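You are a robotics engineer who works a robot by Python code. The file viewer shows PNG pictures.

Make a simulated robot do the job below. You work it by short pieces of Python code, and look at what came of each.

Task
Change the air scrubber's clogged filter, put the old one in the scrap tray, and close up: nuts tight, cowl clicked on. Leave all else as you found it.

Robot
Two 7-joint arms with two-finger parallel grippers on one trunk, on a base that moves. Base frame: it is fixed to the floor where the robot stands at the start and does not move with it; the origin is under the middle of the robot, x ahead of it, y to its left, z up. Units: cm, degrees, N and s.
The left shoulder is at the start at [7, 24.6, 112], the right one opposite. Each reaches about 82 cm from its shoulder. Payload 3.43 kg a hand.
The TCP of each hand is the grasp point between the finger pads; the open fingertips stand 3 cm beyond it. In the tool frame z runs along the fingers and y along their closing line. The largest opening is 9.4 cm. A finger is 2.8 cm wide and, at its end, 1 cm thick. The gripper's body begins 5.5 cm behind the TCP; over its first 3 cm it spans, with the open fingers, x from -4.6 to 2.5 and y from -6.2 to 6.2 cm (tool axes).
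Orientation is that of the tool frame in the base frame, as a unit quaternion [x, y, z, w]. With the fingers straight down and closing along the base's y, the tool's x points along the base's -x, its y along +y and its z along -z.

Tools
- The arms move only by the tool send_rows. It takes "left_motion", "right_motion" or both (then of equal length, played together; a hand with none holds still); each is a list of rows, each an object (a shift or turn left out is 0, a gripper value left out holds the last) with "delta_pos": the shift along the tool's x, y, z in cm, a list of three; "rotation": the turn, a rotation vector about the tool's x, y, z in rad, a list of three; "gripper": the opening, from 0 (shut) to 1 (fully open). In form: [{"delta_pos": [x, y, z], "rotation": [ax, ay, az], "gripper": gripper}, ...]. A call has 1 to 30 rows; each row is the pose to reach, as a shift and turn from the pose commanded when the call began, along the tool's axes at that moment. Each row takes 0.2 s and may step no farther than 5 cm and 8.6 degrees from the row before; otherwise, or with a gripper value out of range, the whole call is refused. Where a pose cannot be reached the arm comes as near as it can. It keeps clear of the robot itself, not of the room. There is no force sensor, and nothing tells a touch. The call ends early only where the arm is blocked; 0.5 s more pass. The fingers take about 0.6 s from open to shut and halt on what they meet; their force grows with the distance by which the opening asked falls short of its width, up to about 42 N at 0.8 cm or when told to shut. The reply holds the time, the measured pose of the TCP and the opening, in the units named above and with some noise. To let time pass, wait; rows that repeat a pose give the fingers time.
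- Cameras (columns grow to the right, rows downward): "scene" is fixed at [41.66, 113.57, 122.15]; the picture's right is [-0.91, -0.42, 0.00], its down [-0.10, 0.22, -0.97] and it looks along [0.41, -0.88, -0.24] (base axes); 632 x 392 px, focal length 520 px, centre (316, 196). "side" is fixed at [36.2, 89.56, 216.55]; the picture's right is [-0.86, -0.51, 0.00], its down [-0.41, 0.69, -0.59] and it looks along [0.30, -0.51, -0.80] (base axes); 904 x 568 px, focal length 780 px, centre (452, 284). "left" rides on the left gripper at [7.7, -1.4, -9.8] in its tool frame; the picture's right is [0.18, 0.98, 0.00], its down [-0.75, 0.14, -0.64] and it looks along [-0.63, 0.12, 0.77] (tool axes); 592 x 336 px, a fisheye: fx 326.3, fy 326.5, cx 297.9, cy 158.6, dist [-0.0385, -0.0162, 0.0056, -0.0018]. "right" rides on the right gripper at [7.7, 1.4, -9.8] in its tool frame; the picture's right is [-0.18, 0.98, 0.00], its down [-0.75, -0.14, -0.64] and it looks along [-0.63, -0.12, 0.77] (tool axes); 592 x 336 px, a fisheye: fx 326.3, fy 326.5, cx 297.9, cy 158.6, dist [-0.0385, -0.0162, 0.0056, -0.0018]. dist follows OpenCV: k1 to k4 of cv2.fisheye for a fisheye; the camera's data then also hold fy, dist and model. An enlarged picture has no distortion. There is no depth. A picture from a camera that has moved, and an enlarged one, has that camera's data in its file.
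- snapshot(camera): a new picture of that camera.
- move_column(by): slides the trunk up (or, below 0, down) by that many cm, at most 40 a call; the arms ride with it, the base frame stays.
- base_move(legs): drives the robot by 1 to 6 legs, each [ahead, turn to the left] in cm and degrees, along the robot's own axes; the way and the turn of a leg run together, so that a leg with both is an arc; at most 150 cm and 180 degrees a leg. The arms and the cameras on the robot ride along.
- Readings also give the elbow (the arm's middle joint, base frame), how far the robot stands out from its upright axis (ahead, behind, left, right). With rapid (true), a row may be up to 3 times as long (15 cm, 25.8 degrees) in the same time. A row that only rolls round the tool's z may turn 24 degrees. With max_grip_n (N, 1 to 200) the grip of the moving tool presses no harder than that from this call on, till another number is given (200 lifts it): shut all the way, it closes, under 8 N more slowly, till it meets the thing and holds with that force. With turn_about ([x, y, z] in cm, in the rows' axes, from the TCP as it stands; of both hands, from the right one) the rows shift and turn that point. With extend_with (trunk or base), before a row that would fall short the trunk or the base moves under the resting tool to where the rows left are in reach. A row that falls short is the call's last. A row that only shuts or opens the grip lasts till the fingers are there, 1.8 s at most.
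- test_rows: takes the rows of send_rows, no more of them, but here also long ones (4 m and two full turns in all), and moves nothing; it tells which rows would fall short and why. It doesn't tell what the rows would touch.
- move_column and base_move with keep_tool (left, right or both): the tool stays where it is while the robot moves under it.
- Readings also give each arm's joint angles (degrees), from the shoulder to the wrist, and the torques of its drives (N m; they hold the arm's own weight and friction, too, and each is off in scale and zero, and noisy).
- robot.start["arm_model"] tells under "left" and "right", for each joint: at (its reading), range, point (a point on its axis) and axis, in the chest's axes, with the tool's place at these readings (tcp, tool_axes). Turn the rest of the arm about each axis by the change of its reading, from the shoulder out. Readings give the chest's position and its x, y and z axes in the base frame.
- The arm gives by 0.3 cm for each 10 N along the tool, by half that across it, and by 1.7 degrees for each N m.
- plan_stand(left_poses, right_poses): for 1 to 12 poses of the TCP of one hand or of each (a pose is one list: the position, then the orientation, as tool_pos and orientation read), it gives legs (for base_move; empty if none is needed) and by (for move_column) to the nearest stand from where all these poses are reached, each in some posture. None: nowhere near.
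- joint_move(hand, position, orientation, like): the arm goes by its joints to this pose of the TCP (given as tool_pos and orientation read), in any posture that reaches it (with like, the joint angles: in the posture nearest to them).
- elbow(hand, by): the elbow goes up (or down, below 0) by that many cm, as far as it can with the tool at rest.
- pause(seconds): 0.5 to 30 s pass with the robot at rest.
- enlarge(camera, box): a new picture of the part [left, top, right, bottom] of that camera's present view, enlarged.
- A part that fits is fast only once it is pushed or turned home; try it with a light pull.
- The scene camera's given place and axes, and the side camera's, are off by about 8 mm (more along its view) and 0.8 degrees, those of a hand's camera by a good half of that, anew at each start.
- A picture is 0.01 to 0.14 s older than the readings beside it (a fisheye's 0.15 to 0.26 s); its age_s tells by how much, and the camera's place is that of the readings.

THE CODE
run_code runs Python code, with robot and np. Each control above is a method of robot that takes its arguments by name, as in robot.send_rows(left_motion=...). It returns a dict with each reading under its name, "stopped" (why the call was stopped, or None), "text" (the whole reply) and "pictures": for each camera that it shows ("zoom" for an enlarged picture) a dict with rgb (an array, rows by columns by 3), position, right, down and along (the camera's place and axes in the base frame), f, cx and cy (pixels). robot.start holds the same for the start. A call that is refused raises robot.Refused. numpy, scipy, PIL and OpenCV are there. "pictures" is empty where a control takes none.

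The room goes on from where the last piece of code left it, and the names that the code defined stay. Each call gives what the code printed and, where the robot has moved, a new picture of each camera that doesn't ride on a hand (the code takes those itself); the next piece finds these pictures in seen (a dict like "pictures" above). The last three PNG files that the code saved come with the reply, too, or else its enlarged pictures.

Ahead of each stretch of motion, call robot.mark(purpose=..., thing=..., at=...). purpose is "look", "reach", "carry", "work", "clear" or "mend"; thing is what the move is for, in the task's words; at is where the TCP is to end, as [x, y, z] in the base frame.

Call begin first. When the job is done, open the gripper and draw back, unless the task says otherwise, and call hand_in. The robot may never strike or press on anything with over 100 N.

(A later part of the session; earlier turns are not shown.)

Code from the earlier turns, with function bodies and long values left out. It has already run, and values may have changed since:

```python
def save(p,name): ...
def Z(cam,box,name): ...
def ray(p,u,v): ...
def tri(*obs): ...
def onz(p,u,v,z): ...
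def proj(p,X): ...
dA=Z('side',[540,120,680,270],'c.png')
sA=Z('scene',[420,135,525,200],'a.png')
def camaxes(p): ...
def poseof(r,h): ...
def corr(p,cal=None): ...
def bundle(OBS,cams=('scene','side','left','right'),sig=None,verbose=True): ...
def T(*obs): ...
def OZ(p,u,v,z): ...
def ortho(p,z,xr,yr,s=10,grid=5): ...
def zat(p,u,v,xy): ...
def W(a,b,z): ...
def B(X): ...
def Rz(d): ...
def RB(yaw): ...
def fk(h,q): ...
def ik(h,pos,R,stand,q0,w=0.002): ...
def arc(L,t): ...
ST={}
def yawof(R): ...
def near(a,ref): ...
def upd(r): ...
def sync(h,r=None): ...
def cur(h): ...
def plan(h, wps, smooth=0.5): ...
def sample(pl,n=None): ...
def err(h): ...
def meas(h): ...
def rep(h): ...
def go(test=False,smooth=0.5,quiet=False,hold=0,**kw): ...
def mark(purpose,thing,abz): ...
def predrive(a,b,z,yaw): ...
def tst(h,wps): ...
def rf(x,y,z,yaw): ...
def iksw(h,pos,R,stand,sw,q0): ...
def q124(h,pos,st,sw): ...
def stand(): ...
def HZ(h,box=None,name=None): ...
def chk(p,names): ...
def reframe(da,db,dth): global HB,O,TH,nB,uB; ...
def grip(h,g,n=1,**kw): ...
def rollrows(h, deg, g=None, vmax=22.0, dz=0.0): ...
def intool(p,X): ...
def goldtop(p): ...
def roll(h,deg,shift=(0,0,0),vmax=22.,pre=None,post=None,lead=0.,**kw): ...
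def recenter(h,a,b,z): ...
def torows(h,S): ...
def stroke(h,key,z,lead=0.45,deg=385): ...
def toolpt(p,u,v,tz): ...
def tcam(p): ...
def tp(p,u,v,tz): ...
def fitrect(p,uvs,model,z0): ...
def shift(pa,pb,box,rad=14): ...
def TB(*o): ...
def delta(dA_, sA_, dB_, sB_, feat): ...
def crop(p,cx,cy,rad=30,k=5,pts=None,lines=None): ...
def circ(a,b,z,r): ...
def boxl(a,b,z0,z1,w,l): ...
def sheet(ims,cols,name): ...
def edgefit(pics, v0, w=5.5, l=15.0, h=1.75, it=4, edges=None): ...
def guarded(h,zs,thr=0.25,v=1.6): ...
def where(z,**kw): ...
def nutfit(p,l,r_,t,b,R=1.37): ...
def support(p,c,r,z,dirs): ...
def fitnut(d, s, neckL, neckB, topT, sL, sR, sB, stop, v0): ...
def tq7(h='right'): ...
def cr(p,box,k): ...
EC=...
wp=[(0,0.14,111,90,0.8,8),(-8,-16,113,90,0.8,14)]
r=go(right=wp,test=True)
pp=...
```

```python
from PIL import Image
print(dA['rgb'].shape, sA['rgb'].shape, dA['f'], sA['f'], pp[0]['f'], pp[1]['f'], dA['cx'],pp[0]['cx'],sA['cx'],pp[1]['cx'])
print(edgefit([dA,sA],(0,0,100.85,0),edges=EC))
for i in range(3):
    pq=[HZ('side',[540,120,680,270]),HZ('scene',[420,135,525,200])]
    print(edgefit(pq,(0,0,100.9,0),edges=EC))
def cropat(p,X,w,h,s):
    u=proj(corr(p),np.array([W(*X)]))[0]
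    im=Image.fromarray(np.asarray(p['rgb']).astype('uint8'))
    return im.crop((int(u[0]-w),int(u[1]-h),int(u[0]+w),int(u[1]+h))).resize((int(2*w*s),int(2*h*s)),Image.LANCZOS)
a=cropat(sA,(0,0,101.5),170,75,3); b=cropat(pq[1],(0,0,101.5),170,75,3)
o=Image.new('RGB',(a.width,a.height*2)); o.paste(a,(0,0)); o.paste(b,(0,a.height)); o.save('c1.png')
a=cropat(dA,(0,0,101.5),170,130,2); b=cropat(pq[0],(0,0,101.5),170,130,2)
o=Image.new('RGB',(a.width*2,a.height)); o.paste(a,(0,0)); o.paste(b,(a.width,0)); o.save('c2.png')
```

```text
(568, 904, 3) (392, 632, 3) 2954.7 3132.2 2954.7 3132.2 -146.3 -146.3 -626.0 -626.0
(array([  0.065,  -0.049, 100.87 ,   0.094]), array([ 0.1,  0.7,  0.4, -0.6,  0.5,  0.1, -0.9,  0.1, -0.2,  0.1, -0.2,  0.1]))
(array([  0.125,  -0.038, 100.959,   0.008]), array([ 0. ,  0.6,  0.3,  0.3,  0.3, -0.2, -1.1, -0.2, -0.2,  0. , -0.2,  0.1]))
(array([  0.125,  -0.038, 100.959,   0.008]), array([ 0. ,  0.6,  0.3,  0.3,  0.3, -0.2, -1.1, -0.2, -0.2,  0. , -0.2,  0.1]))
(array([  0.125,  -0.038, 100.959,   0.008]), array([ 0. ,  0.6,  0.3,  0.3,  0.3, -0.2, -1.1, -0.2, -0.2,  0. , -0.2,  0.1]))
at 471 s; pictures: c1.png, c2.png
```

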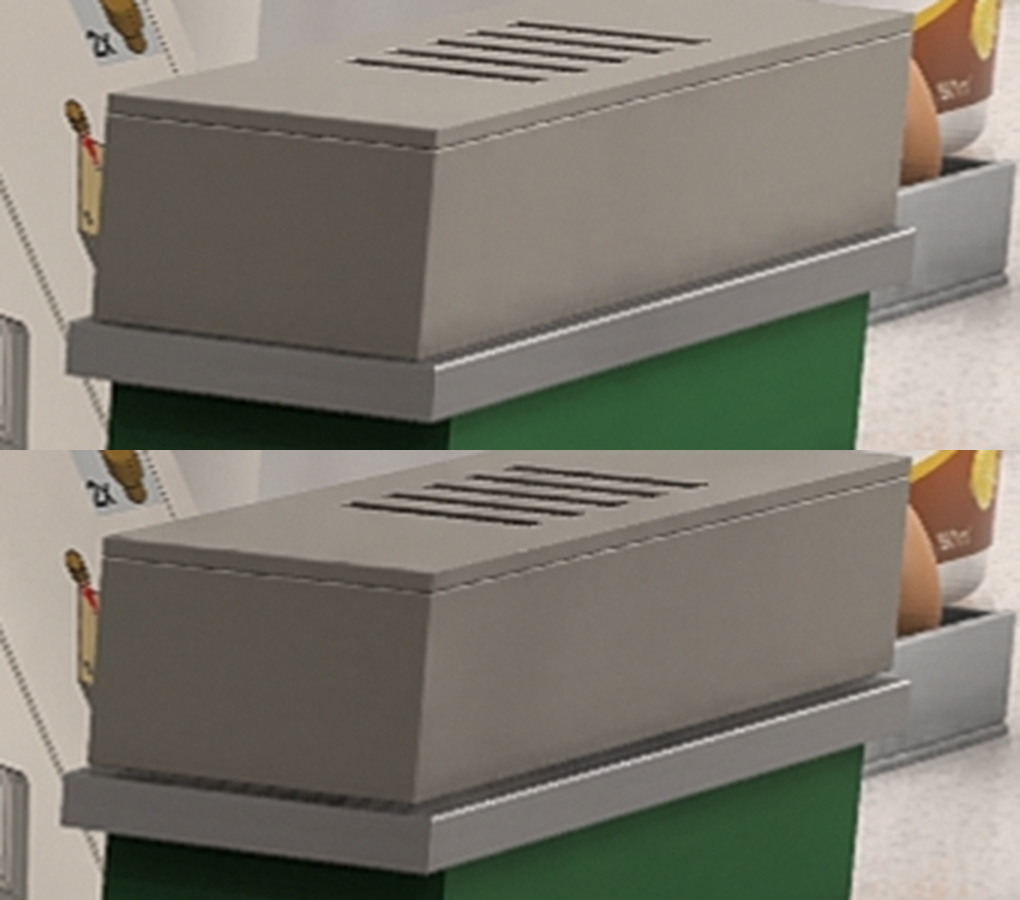

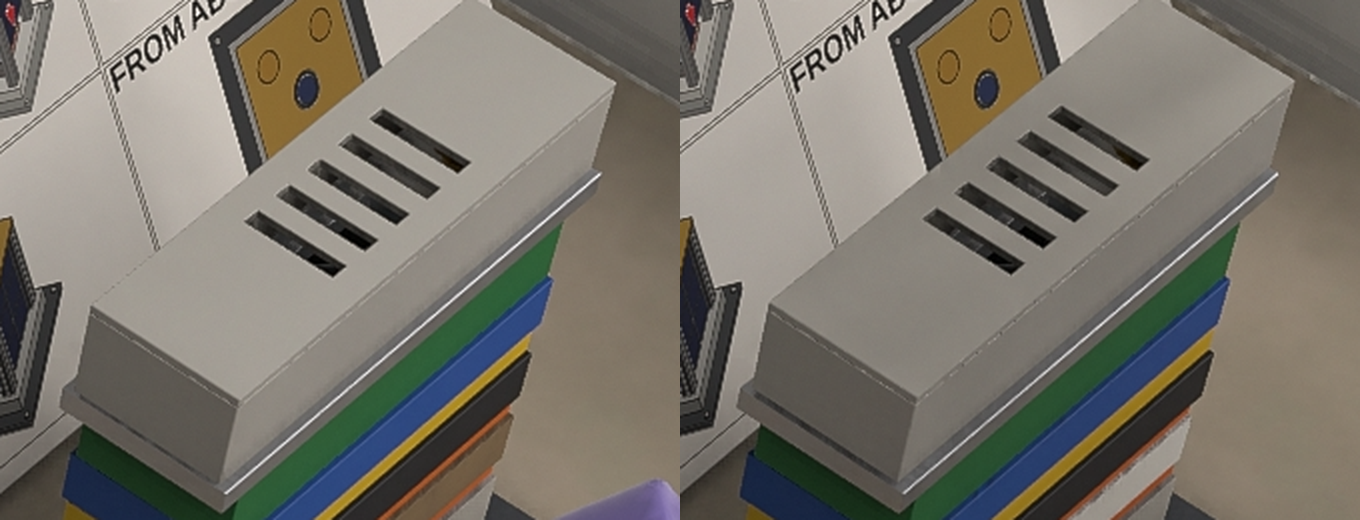

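```python
wp=[(0.02,0.14,111,90,0.8,14),(0.02,0.14,104.5,90,0.8,5)]
r=go(right=wp,test=True)
if 'every row' in r['text']:
    mark('mend','cowl',(0.02,0.14,104.5))
    go(right=wp)
    print(ST['right_joint torques'])
    e=err('right')[0]
    if np.abs(e).max()<0.3:
        grip('right',0.0,max_grip_n=42)
    pp=[HZ('side',[540,120,680,270],'a.png'),HZ('scene',[420,135,525,200],'b.png')]
    print(edgefit(pp,(0,0,100.9,0),edges=EC))
```

```text
16 rows; every row is in reach
right t 474.4 at [ -0.04   0.23 104.43  89.88   0.25  -0.05] err [-0.06  0.09 -0.07] [ 0.25 -0.05 -0.12] w 7.48 q [125, 14, 54, 97, -34, -76, -17]
[15.62, 3.4, 6.79, -2.86, -0.17, 0.08, 0.13]
right t 475.4 at [ -0.01   0.23 104.43  89.88   0.23   0.11] err [-0.03  0.09 -0.07] [ 0.23  0.11 -0.12] w 4.93 q [125, 14, 54, 97, -34, -76, -17]
   tq [14.82, 2.87, 7.04, -3.07, -0.12, 0.05, 0.11]
(array([  0.122,  -0.031, 100.947,  -0.008]), array([ 0. ,  0.5,  0.3,  0.4,  0.2, -0.2, -1.1, -0.2, -0.2,  0.1, -0.2,  0. ]))
at 475 s; pictures: scene, side, a.png, b.png
```

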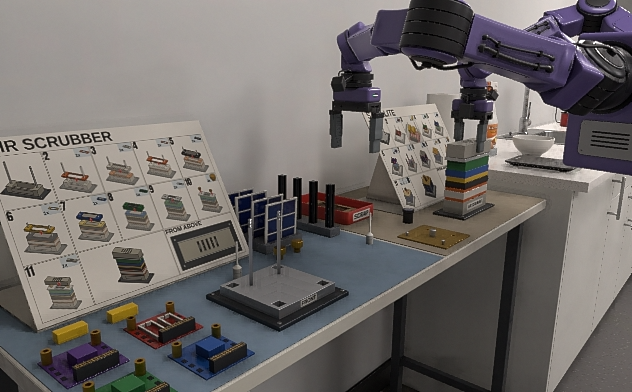

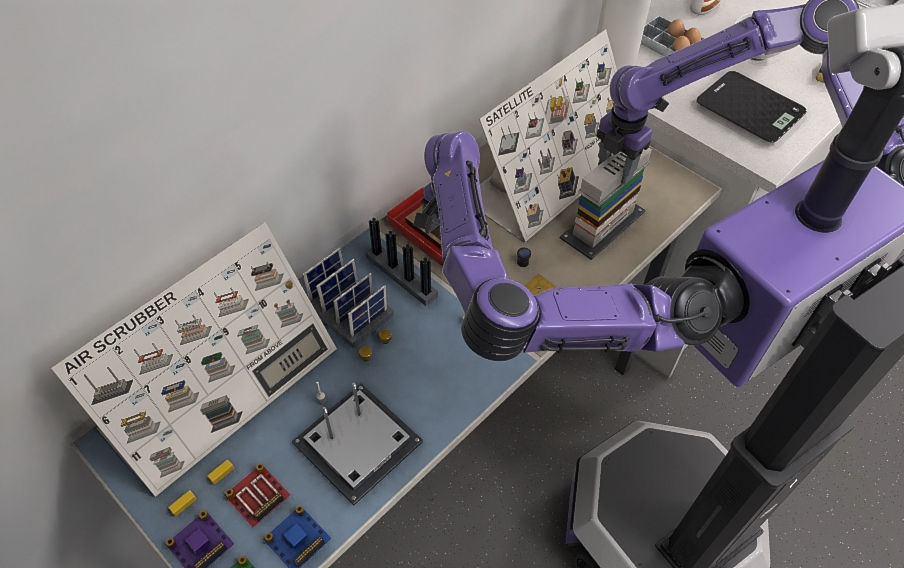

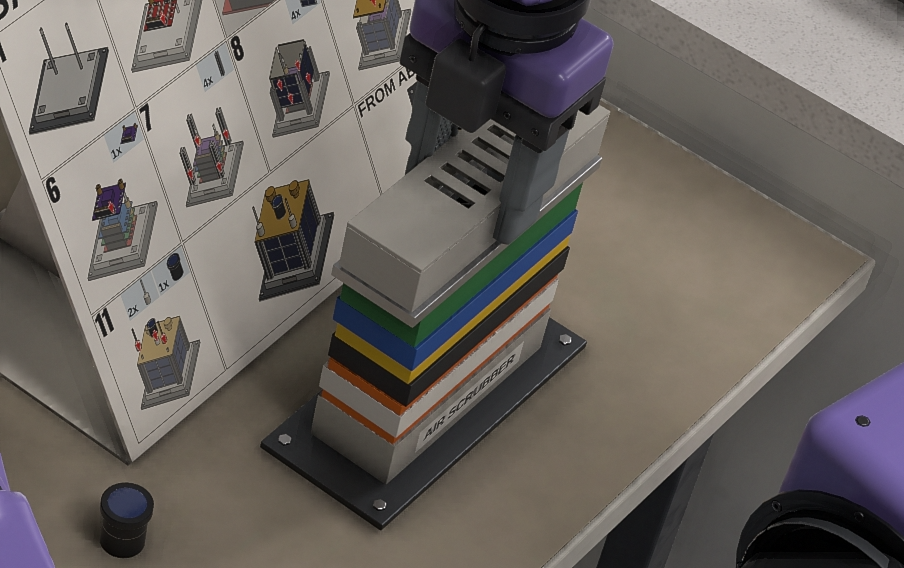

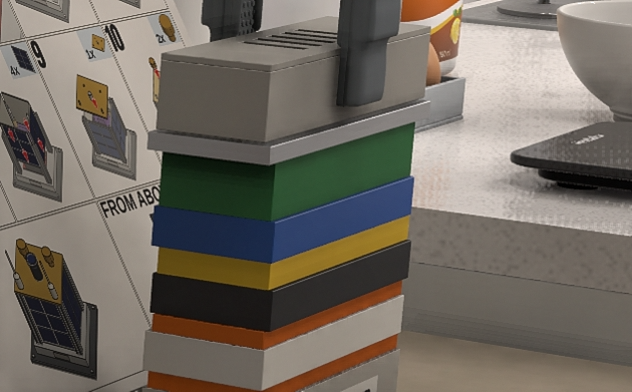

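```python
mark('mend','cowl',(0.02,0.14,104.3))
go(right=[(0.02,0.14,106.1,90,None,3)],smooth=0.25)
print(ST['right_joint torques'])
v,res=edgefit([HZ('side',[540,120,680,270]),HZ('scene',[420,135,525,200],'c.png')],(0.1,0,102.5,0),edges=EC); print(v,res)
if abs(v[0]-0.11)<0.12 and abs(v[1]+0.03)<0.15 and abs(v[3])<0.6:
    go(right=[(0.02,0.14,104.6,90,None,2.5),(0.02,0.14,103.05,90,None,1.5)],smooth=0.25)
    print(ST['right_joint torques'])
    pp=[HZ('side',[540,120,680,270],'a.png'),HZ('scene',[420,135,525,200],'b.png')]
    print(edgefit(pp,(0,0,100.85,0),edges=EC))
```

```text
right t 476.6 at [  0.04   0.14 106.04  89.88   0.25  -0.05] err [ 0.02  0.   -0.06] [ 0.25 -0.05 -0.12] w 4.93 q [126, 15, 55, 97, -32, -78, -16]
[15.75, 2.56, 7.47, -3.18, -0.02, -0.09, 0.16]
[  0.135  -0.089 102.557  -0.004] [-0.1  0.4  0.3  0.5  0.2 -0.3 -0.9 -0.1 -0.2  0.2 -0.3  0. ]
right t 478.7 at [  0.03   0.23 104.41  89.88   0.23   0.11] err [0.01 0.09 1.36] [ 0.23  0.11 -0.12] w 4.93 q [124, 14, 54, 96, -34, -76, -17]
[5.24, -0.71, 0.38, 1.85, -0.24, 0.61, 0.17]
(array([  0.137,  -0.042, 100.84 ,  -0.028]), array([ 0.1,  0.6,  0.4,  0.6,  0.2, -0.3, -1.2, -0.2, -0.3,  0.1, -0.3,  0.1]))
at 479 s; pictures: scene, side, c.png, a.png, b.png
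```

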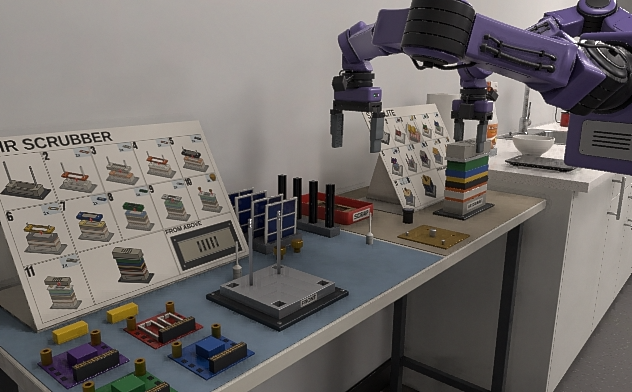

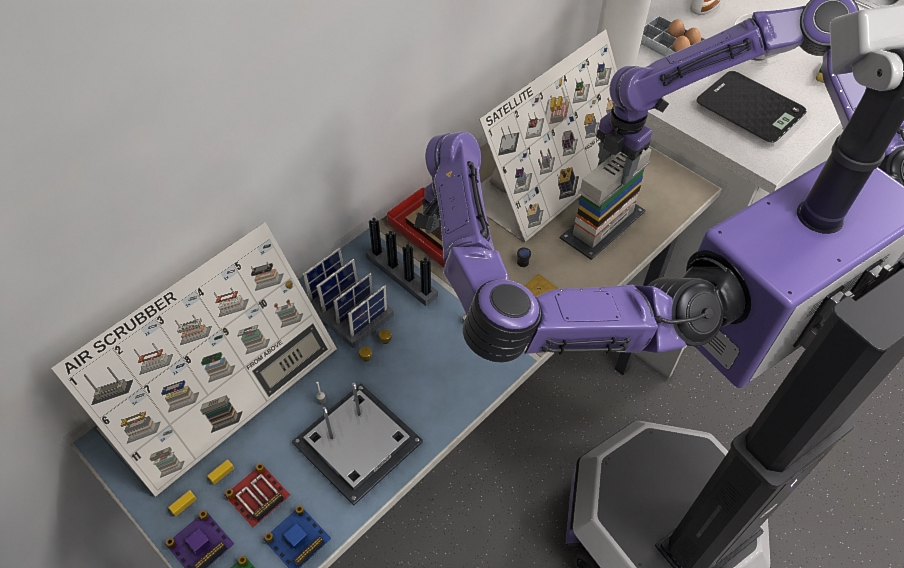

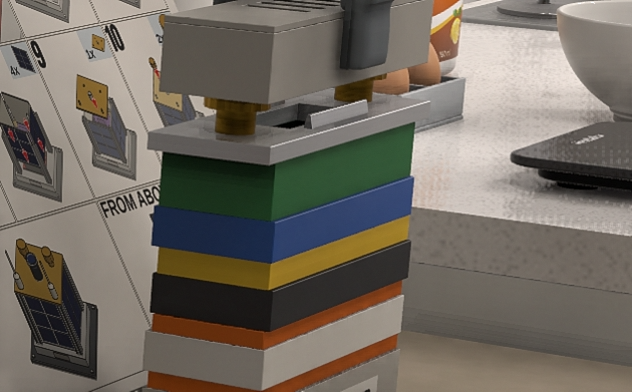

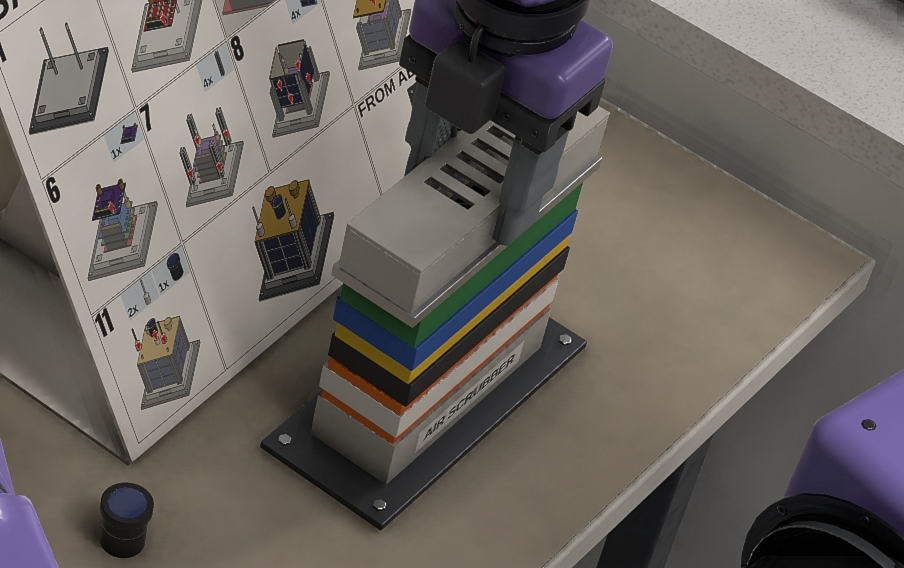

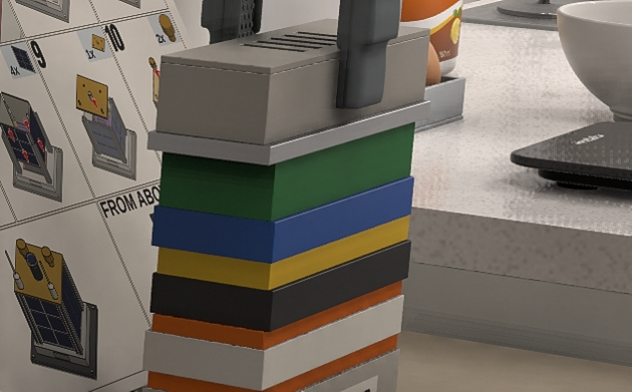

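```python
mark('work','cowl',(0.02,0.14,104.4))
go(right=[(0.02,0.14,104.5,90,None,1.2)],smooth=0.25)
print(ST['right_joint torques'])
pp=[HZ('side',[540,120,680,270],'a.png'),HZ('scene',[420,135,525,200],'b.png')]
print(edgefit(pp,(0,0,100.88,0),edges=EC))
```

```text
right t 480.5 at [  0.03   0.22 104.41  89.88   0.23   0.11] err [ 0.01  0.08 -0.09] [ 0.23  0.11 -0.12] w 4.93 q [125, 14, 54, 97, -34, -76, -17]
[17.26, 3.71, 7.4, -3.04, -0.03, -0.38, 0.1]
(array([  0.139,  -0.046, 100.842,  -0.015]), array([ 0.1,  0.5,  0.4,  0.5,  0.2, -0.2, -1.1, -0.2, -0.3, -0. , -0.2,  0.1]))
at 481 s; pictures: scene, side, a.png, b.png
```

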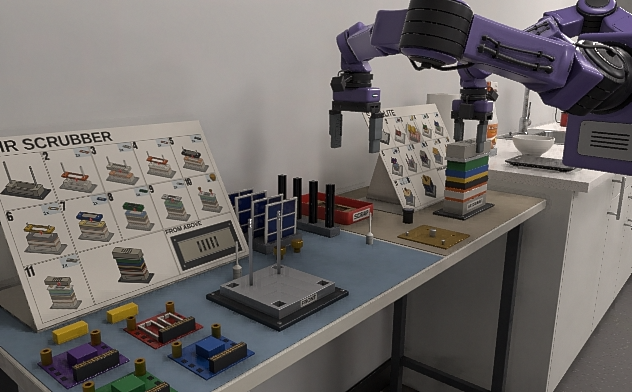

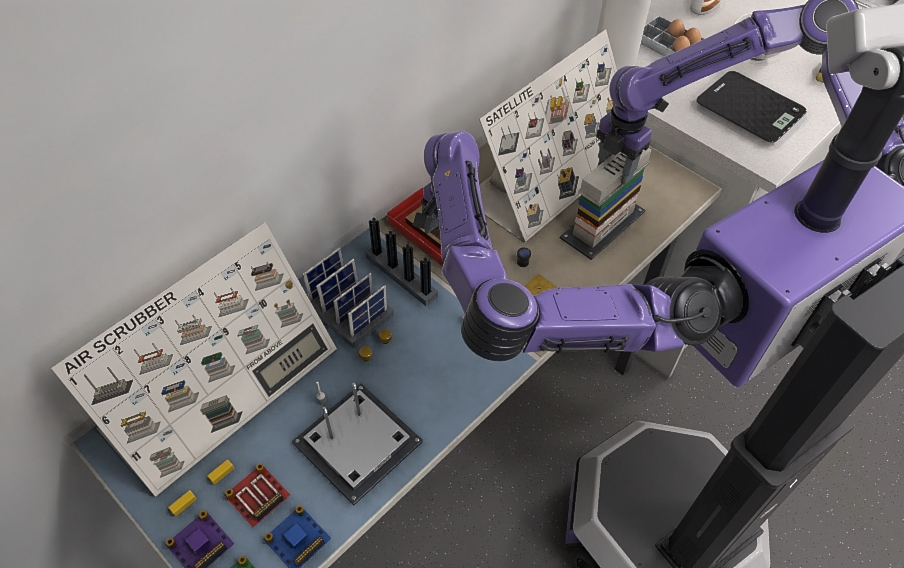

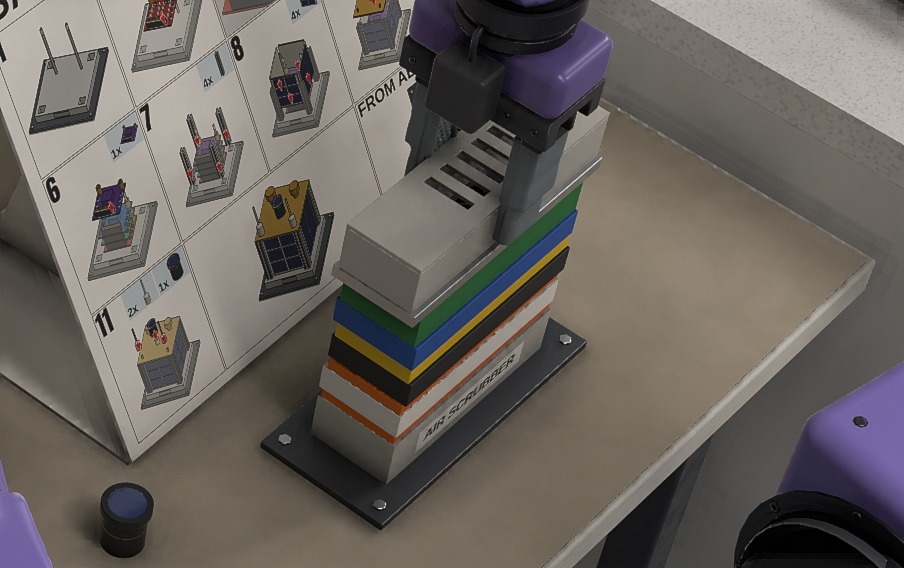

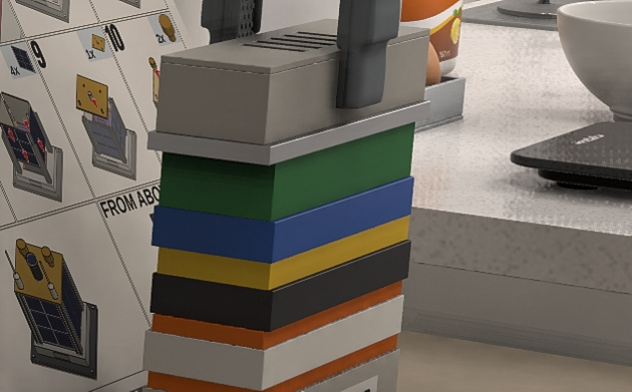

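```python
mark('clear','cowl',(0.02,0.14,104.25))
go(right=[(0.02,0.14,104.25,90,None,1.5)],smooth=0.2)
print(ST['right_joint torques'])
print(edgefit([HZ('side',[540,120,680,270]),HZ('scene',[420,135,525,200])],(0,0,100.88,0),edges=EC))
grip('right',0.8)
pp=[HZ('side',[540,120,680,270],'a.png'),HZ('scene',[420,135,525,200],'b.png')]
print(edgefit(pp,(0,0,100.88,0),edges=EC))
```

```text
right t 481.0 at [  0.03   0.22 104.41  89.88   0.23   0.11] err [0.01 0.08 0.16] [ 0.23  0.11 -0.12] w 4.93 q [125, 14, 54, 97, -34, -76, -17]
[15.56, 3.7, 6.46, -3.81, -0.42, -0.38, 0.08]
(array([  0.142,  -0.047, 100.843,  -0.001]), array([ 0.1,  0.6,  0.4,  0.6,  0.2, -0.3, -1.2, -0.3, -0.3,  0.1, -0.2,  0.1]))
right t 481.8 at [ -0.12   0.1  104.26  89.88   0.14   0.18] err [-0.14 -0.04  0.01] [ 0.14  0.18 -0.12] w 7.48 q [125, 14, 54, 97, -34, -76, -17]
   tq [15.58, 2.55, 7.08, -2.94, -0.1, -0.01, 0.11]
(array([  0.139,  -0.039, 100.843,  -0.012]), array([ 0.1,  0.6,  0.4,  0.4,  0.2, -0.2, -1.2, -0.2, -0.3,  0. , -0.1,  0. ]))
at 482 s; pictures: scene, side, a.png, b.png
```

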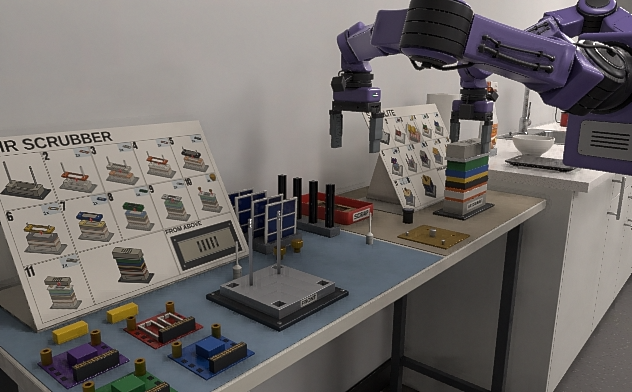

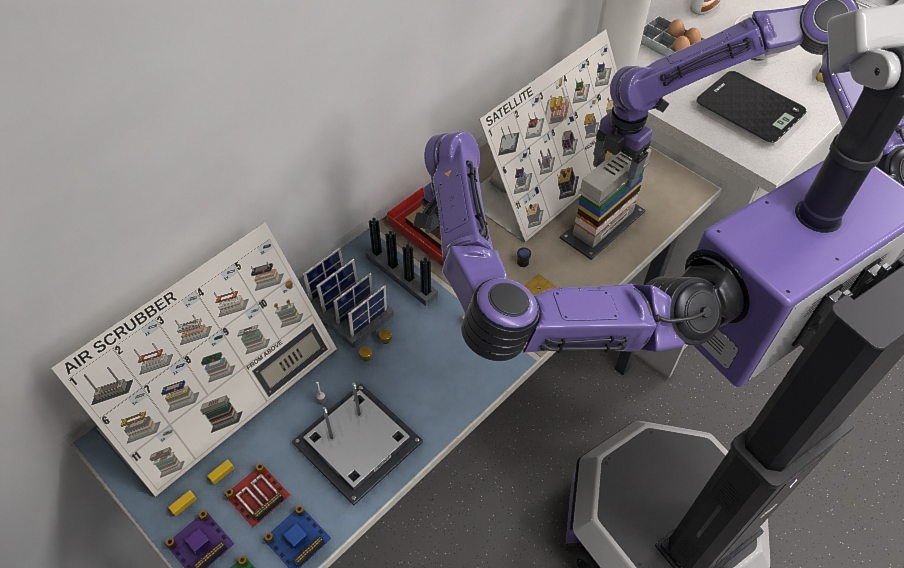

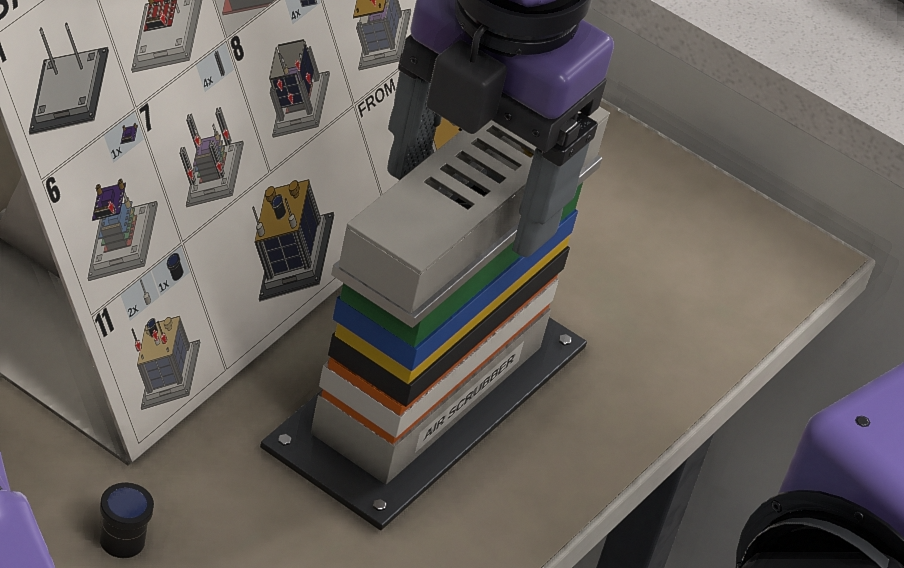

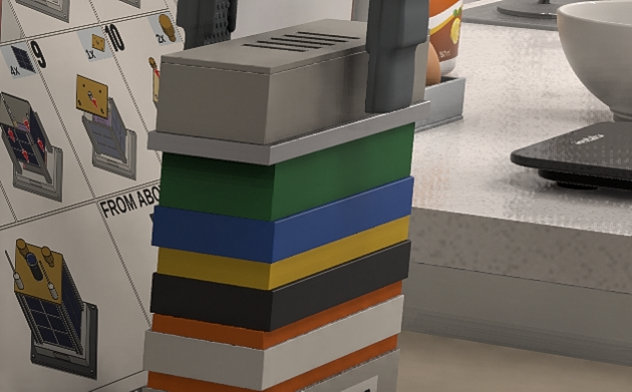

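```python
wp=[(0.02,0.14,111,90,0.8,8),(-8,-16,113,90,0.8,14)]
mark('clear','cowl',(-8,-16,113))
go(right=wp)
pp=[HZ('side',[540,120,680,270],'a.png'),HZ('scene',[420,135,525,200])]
print(edgefit(pp,(0,0,100.88,0),edges=EC))
a=cropat(sA,(0,0,101.5),170,75,3); b=cropat(pp[1],(0,0,101.5),170,75,3)
o=Image.new('RGB',(a.width,a.height*2)); o.paste(a,(0,0)); o.paste(b,(0,a.height)); o.save('c1.png')
t=HZ('left',None,'l.png')
```

```text
right t 485.1 at [ -8.08 -16.04 113.09  89.97   0.34  -0.12] err [-0.08 -0.04  0.09] [ 0.34 -0.12 -0.03] w 7.48 q [145, 49, 47, 118, -31, -93, -22]
(array([  0.136,  -0.035, 100.846,  -0.006]), array([ 0.1,  0.6,  0.4,  0.3,  0.3, -0.2, -1.1, -0.2, -0.3, -0. , -0.2,  0.1]))
at 485 s; pictures: scene, side, a.png, c1.png, l.png
```

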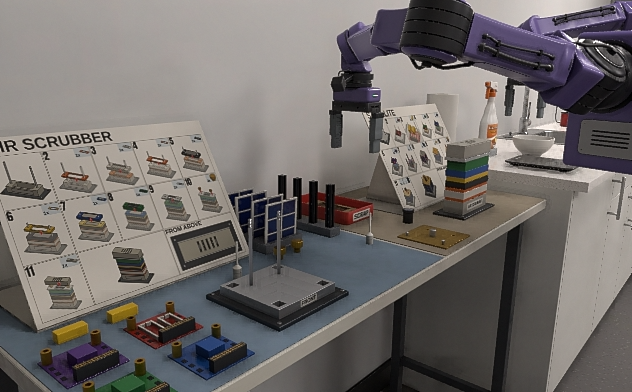

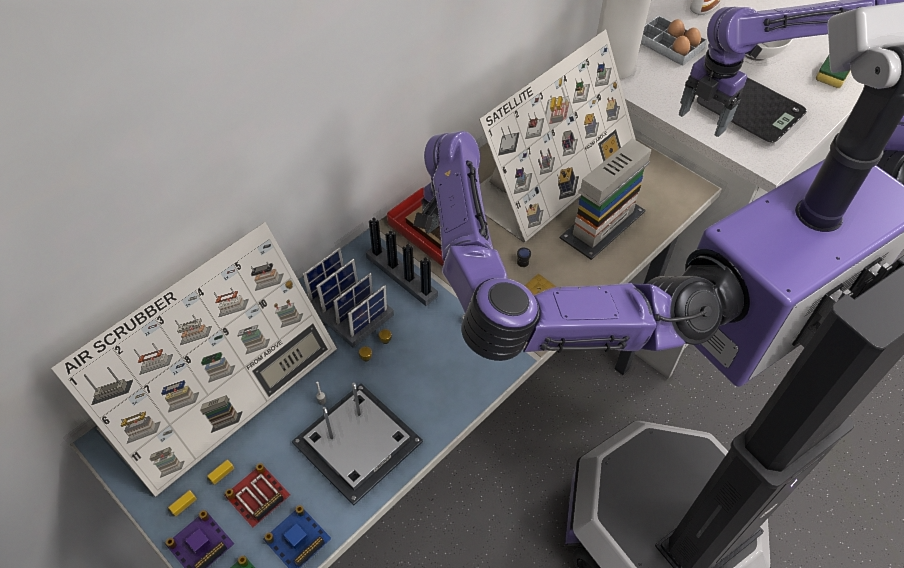

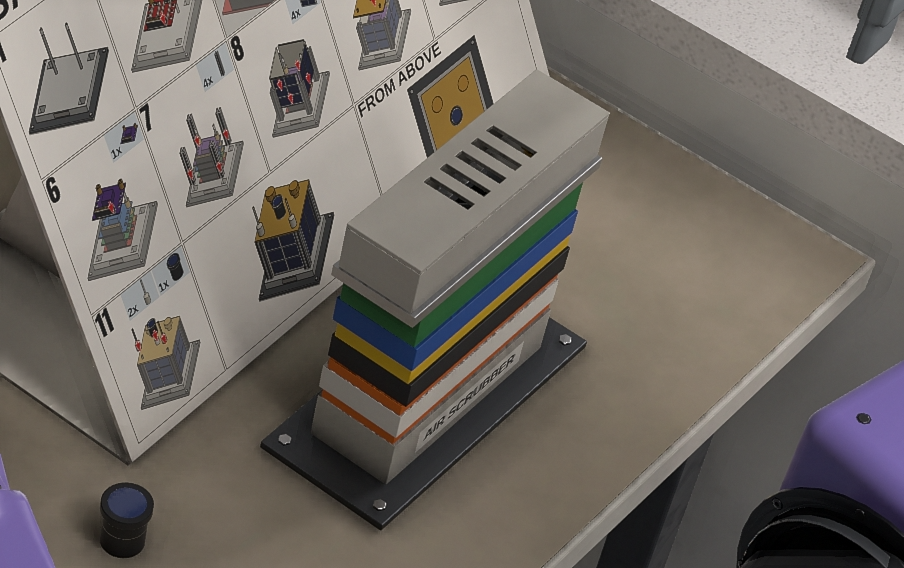

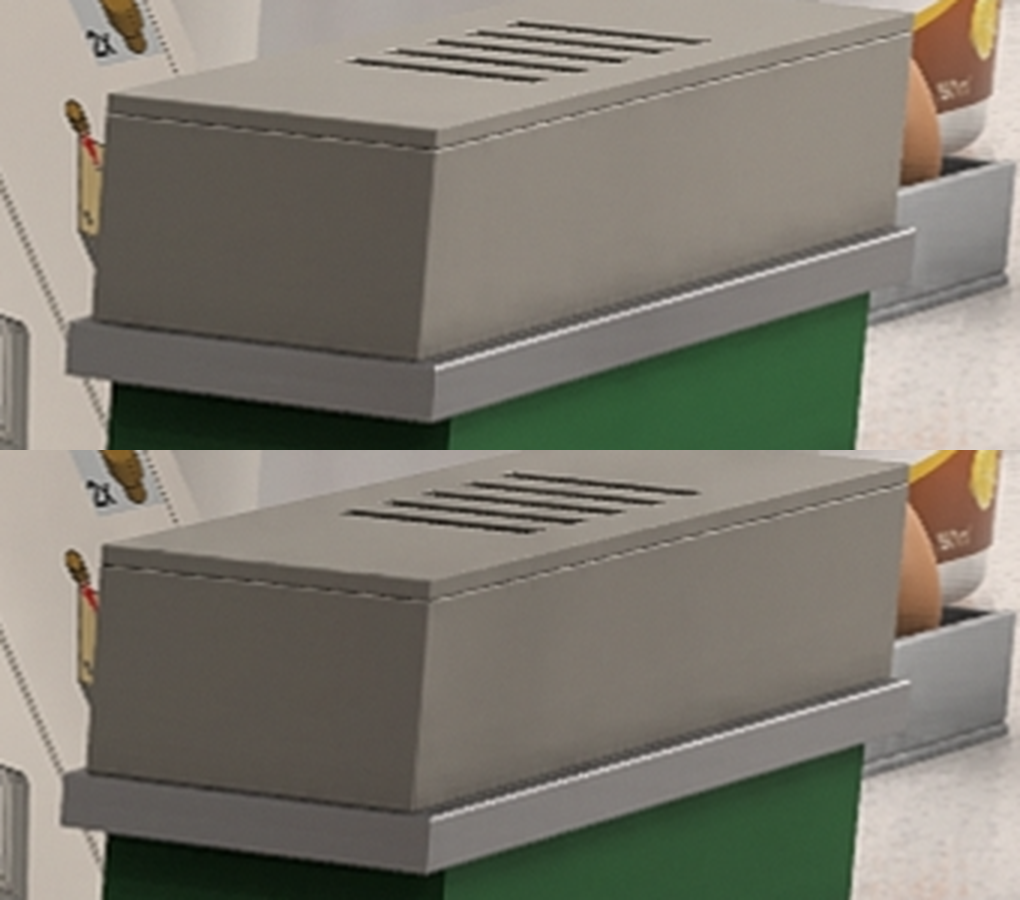

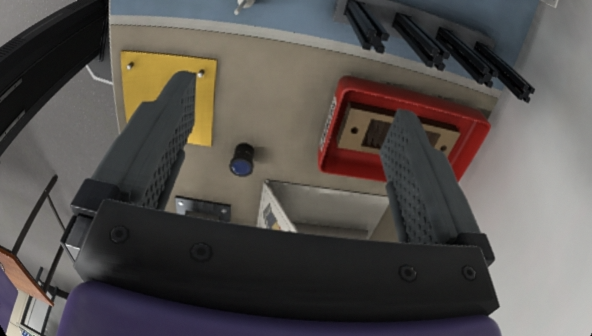

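```python
for cam,nm in (('scene','f1.png'),('side','f2.png')):
    a=np.asarray(robot.start['pictures'][cam]['rgb']).astype('uint8'); b=np.asarray(HZ(cam)['rgb']).astype('uint8')
    Image.fromarray(np.concatenate([a,b],0 if cam=='side' else 1)).save(nm)
print(ST['left_width'],ST['right_width'])
```

```text
9.19 7.48
at 485 s; pictures: f1.png, f2.png
```

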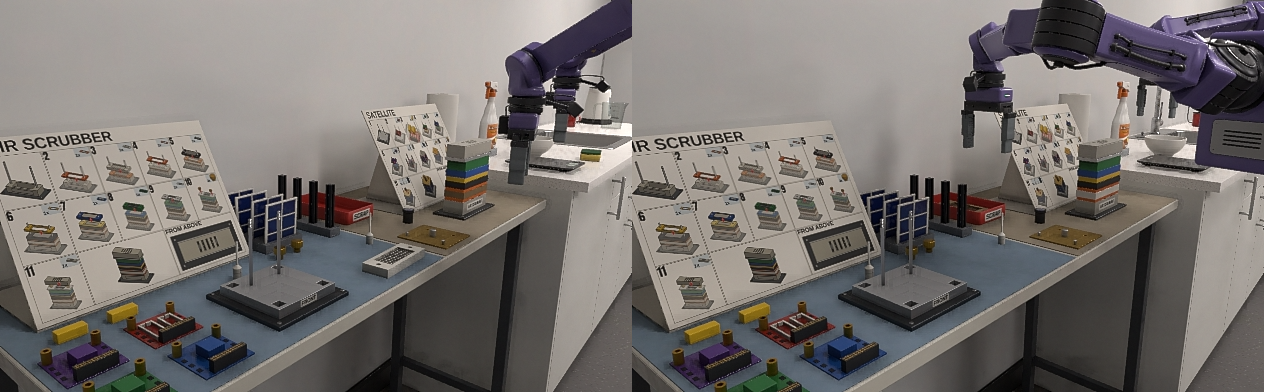

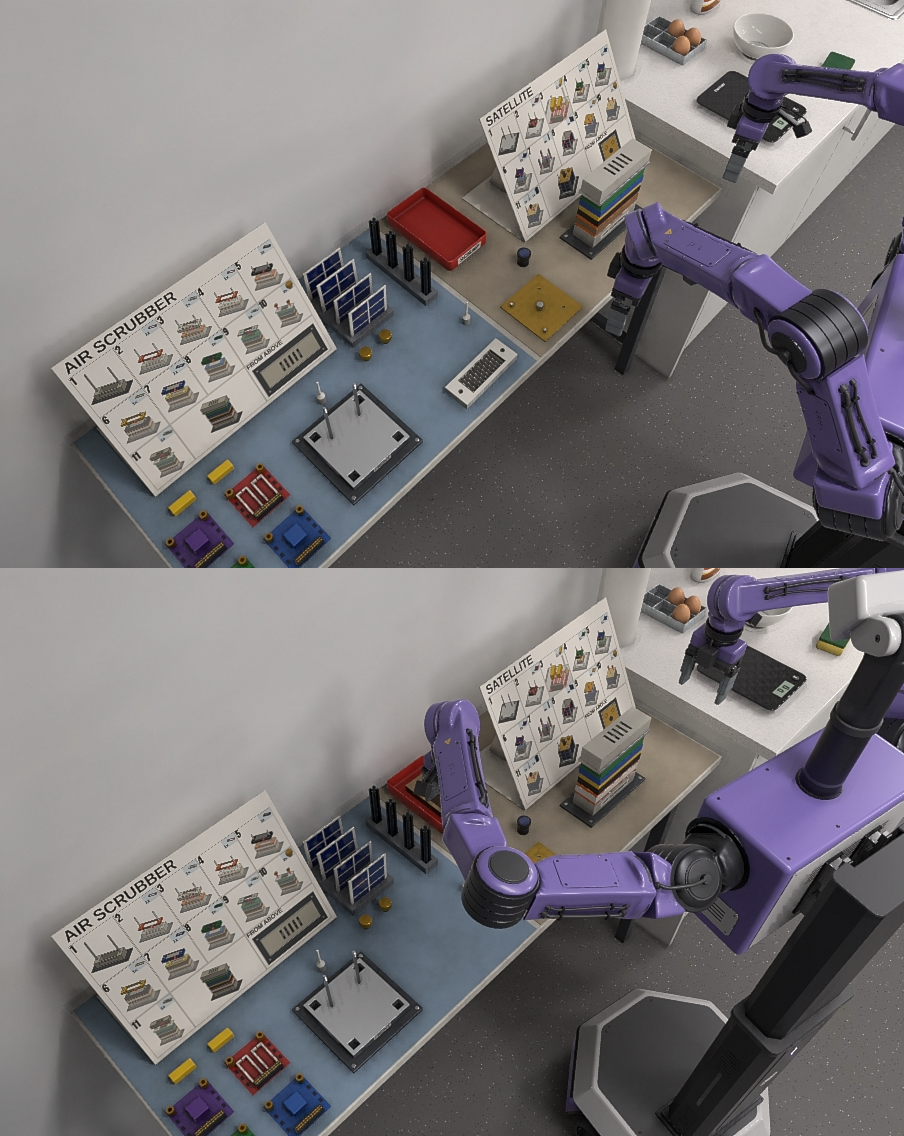

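Request:
hand_in()

```text
Handed in.
```

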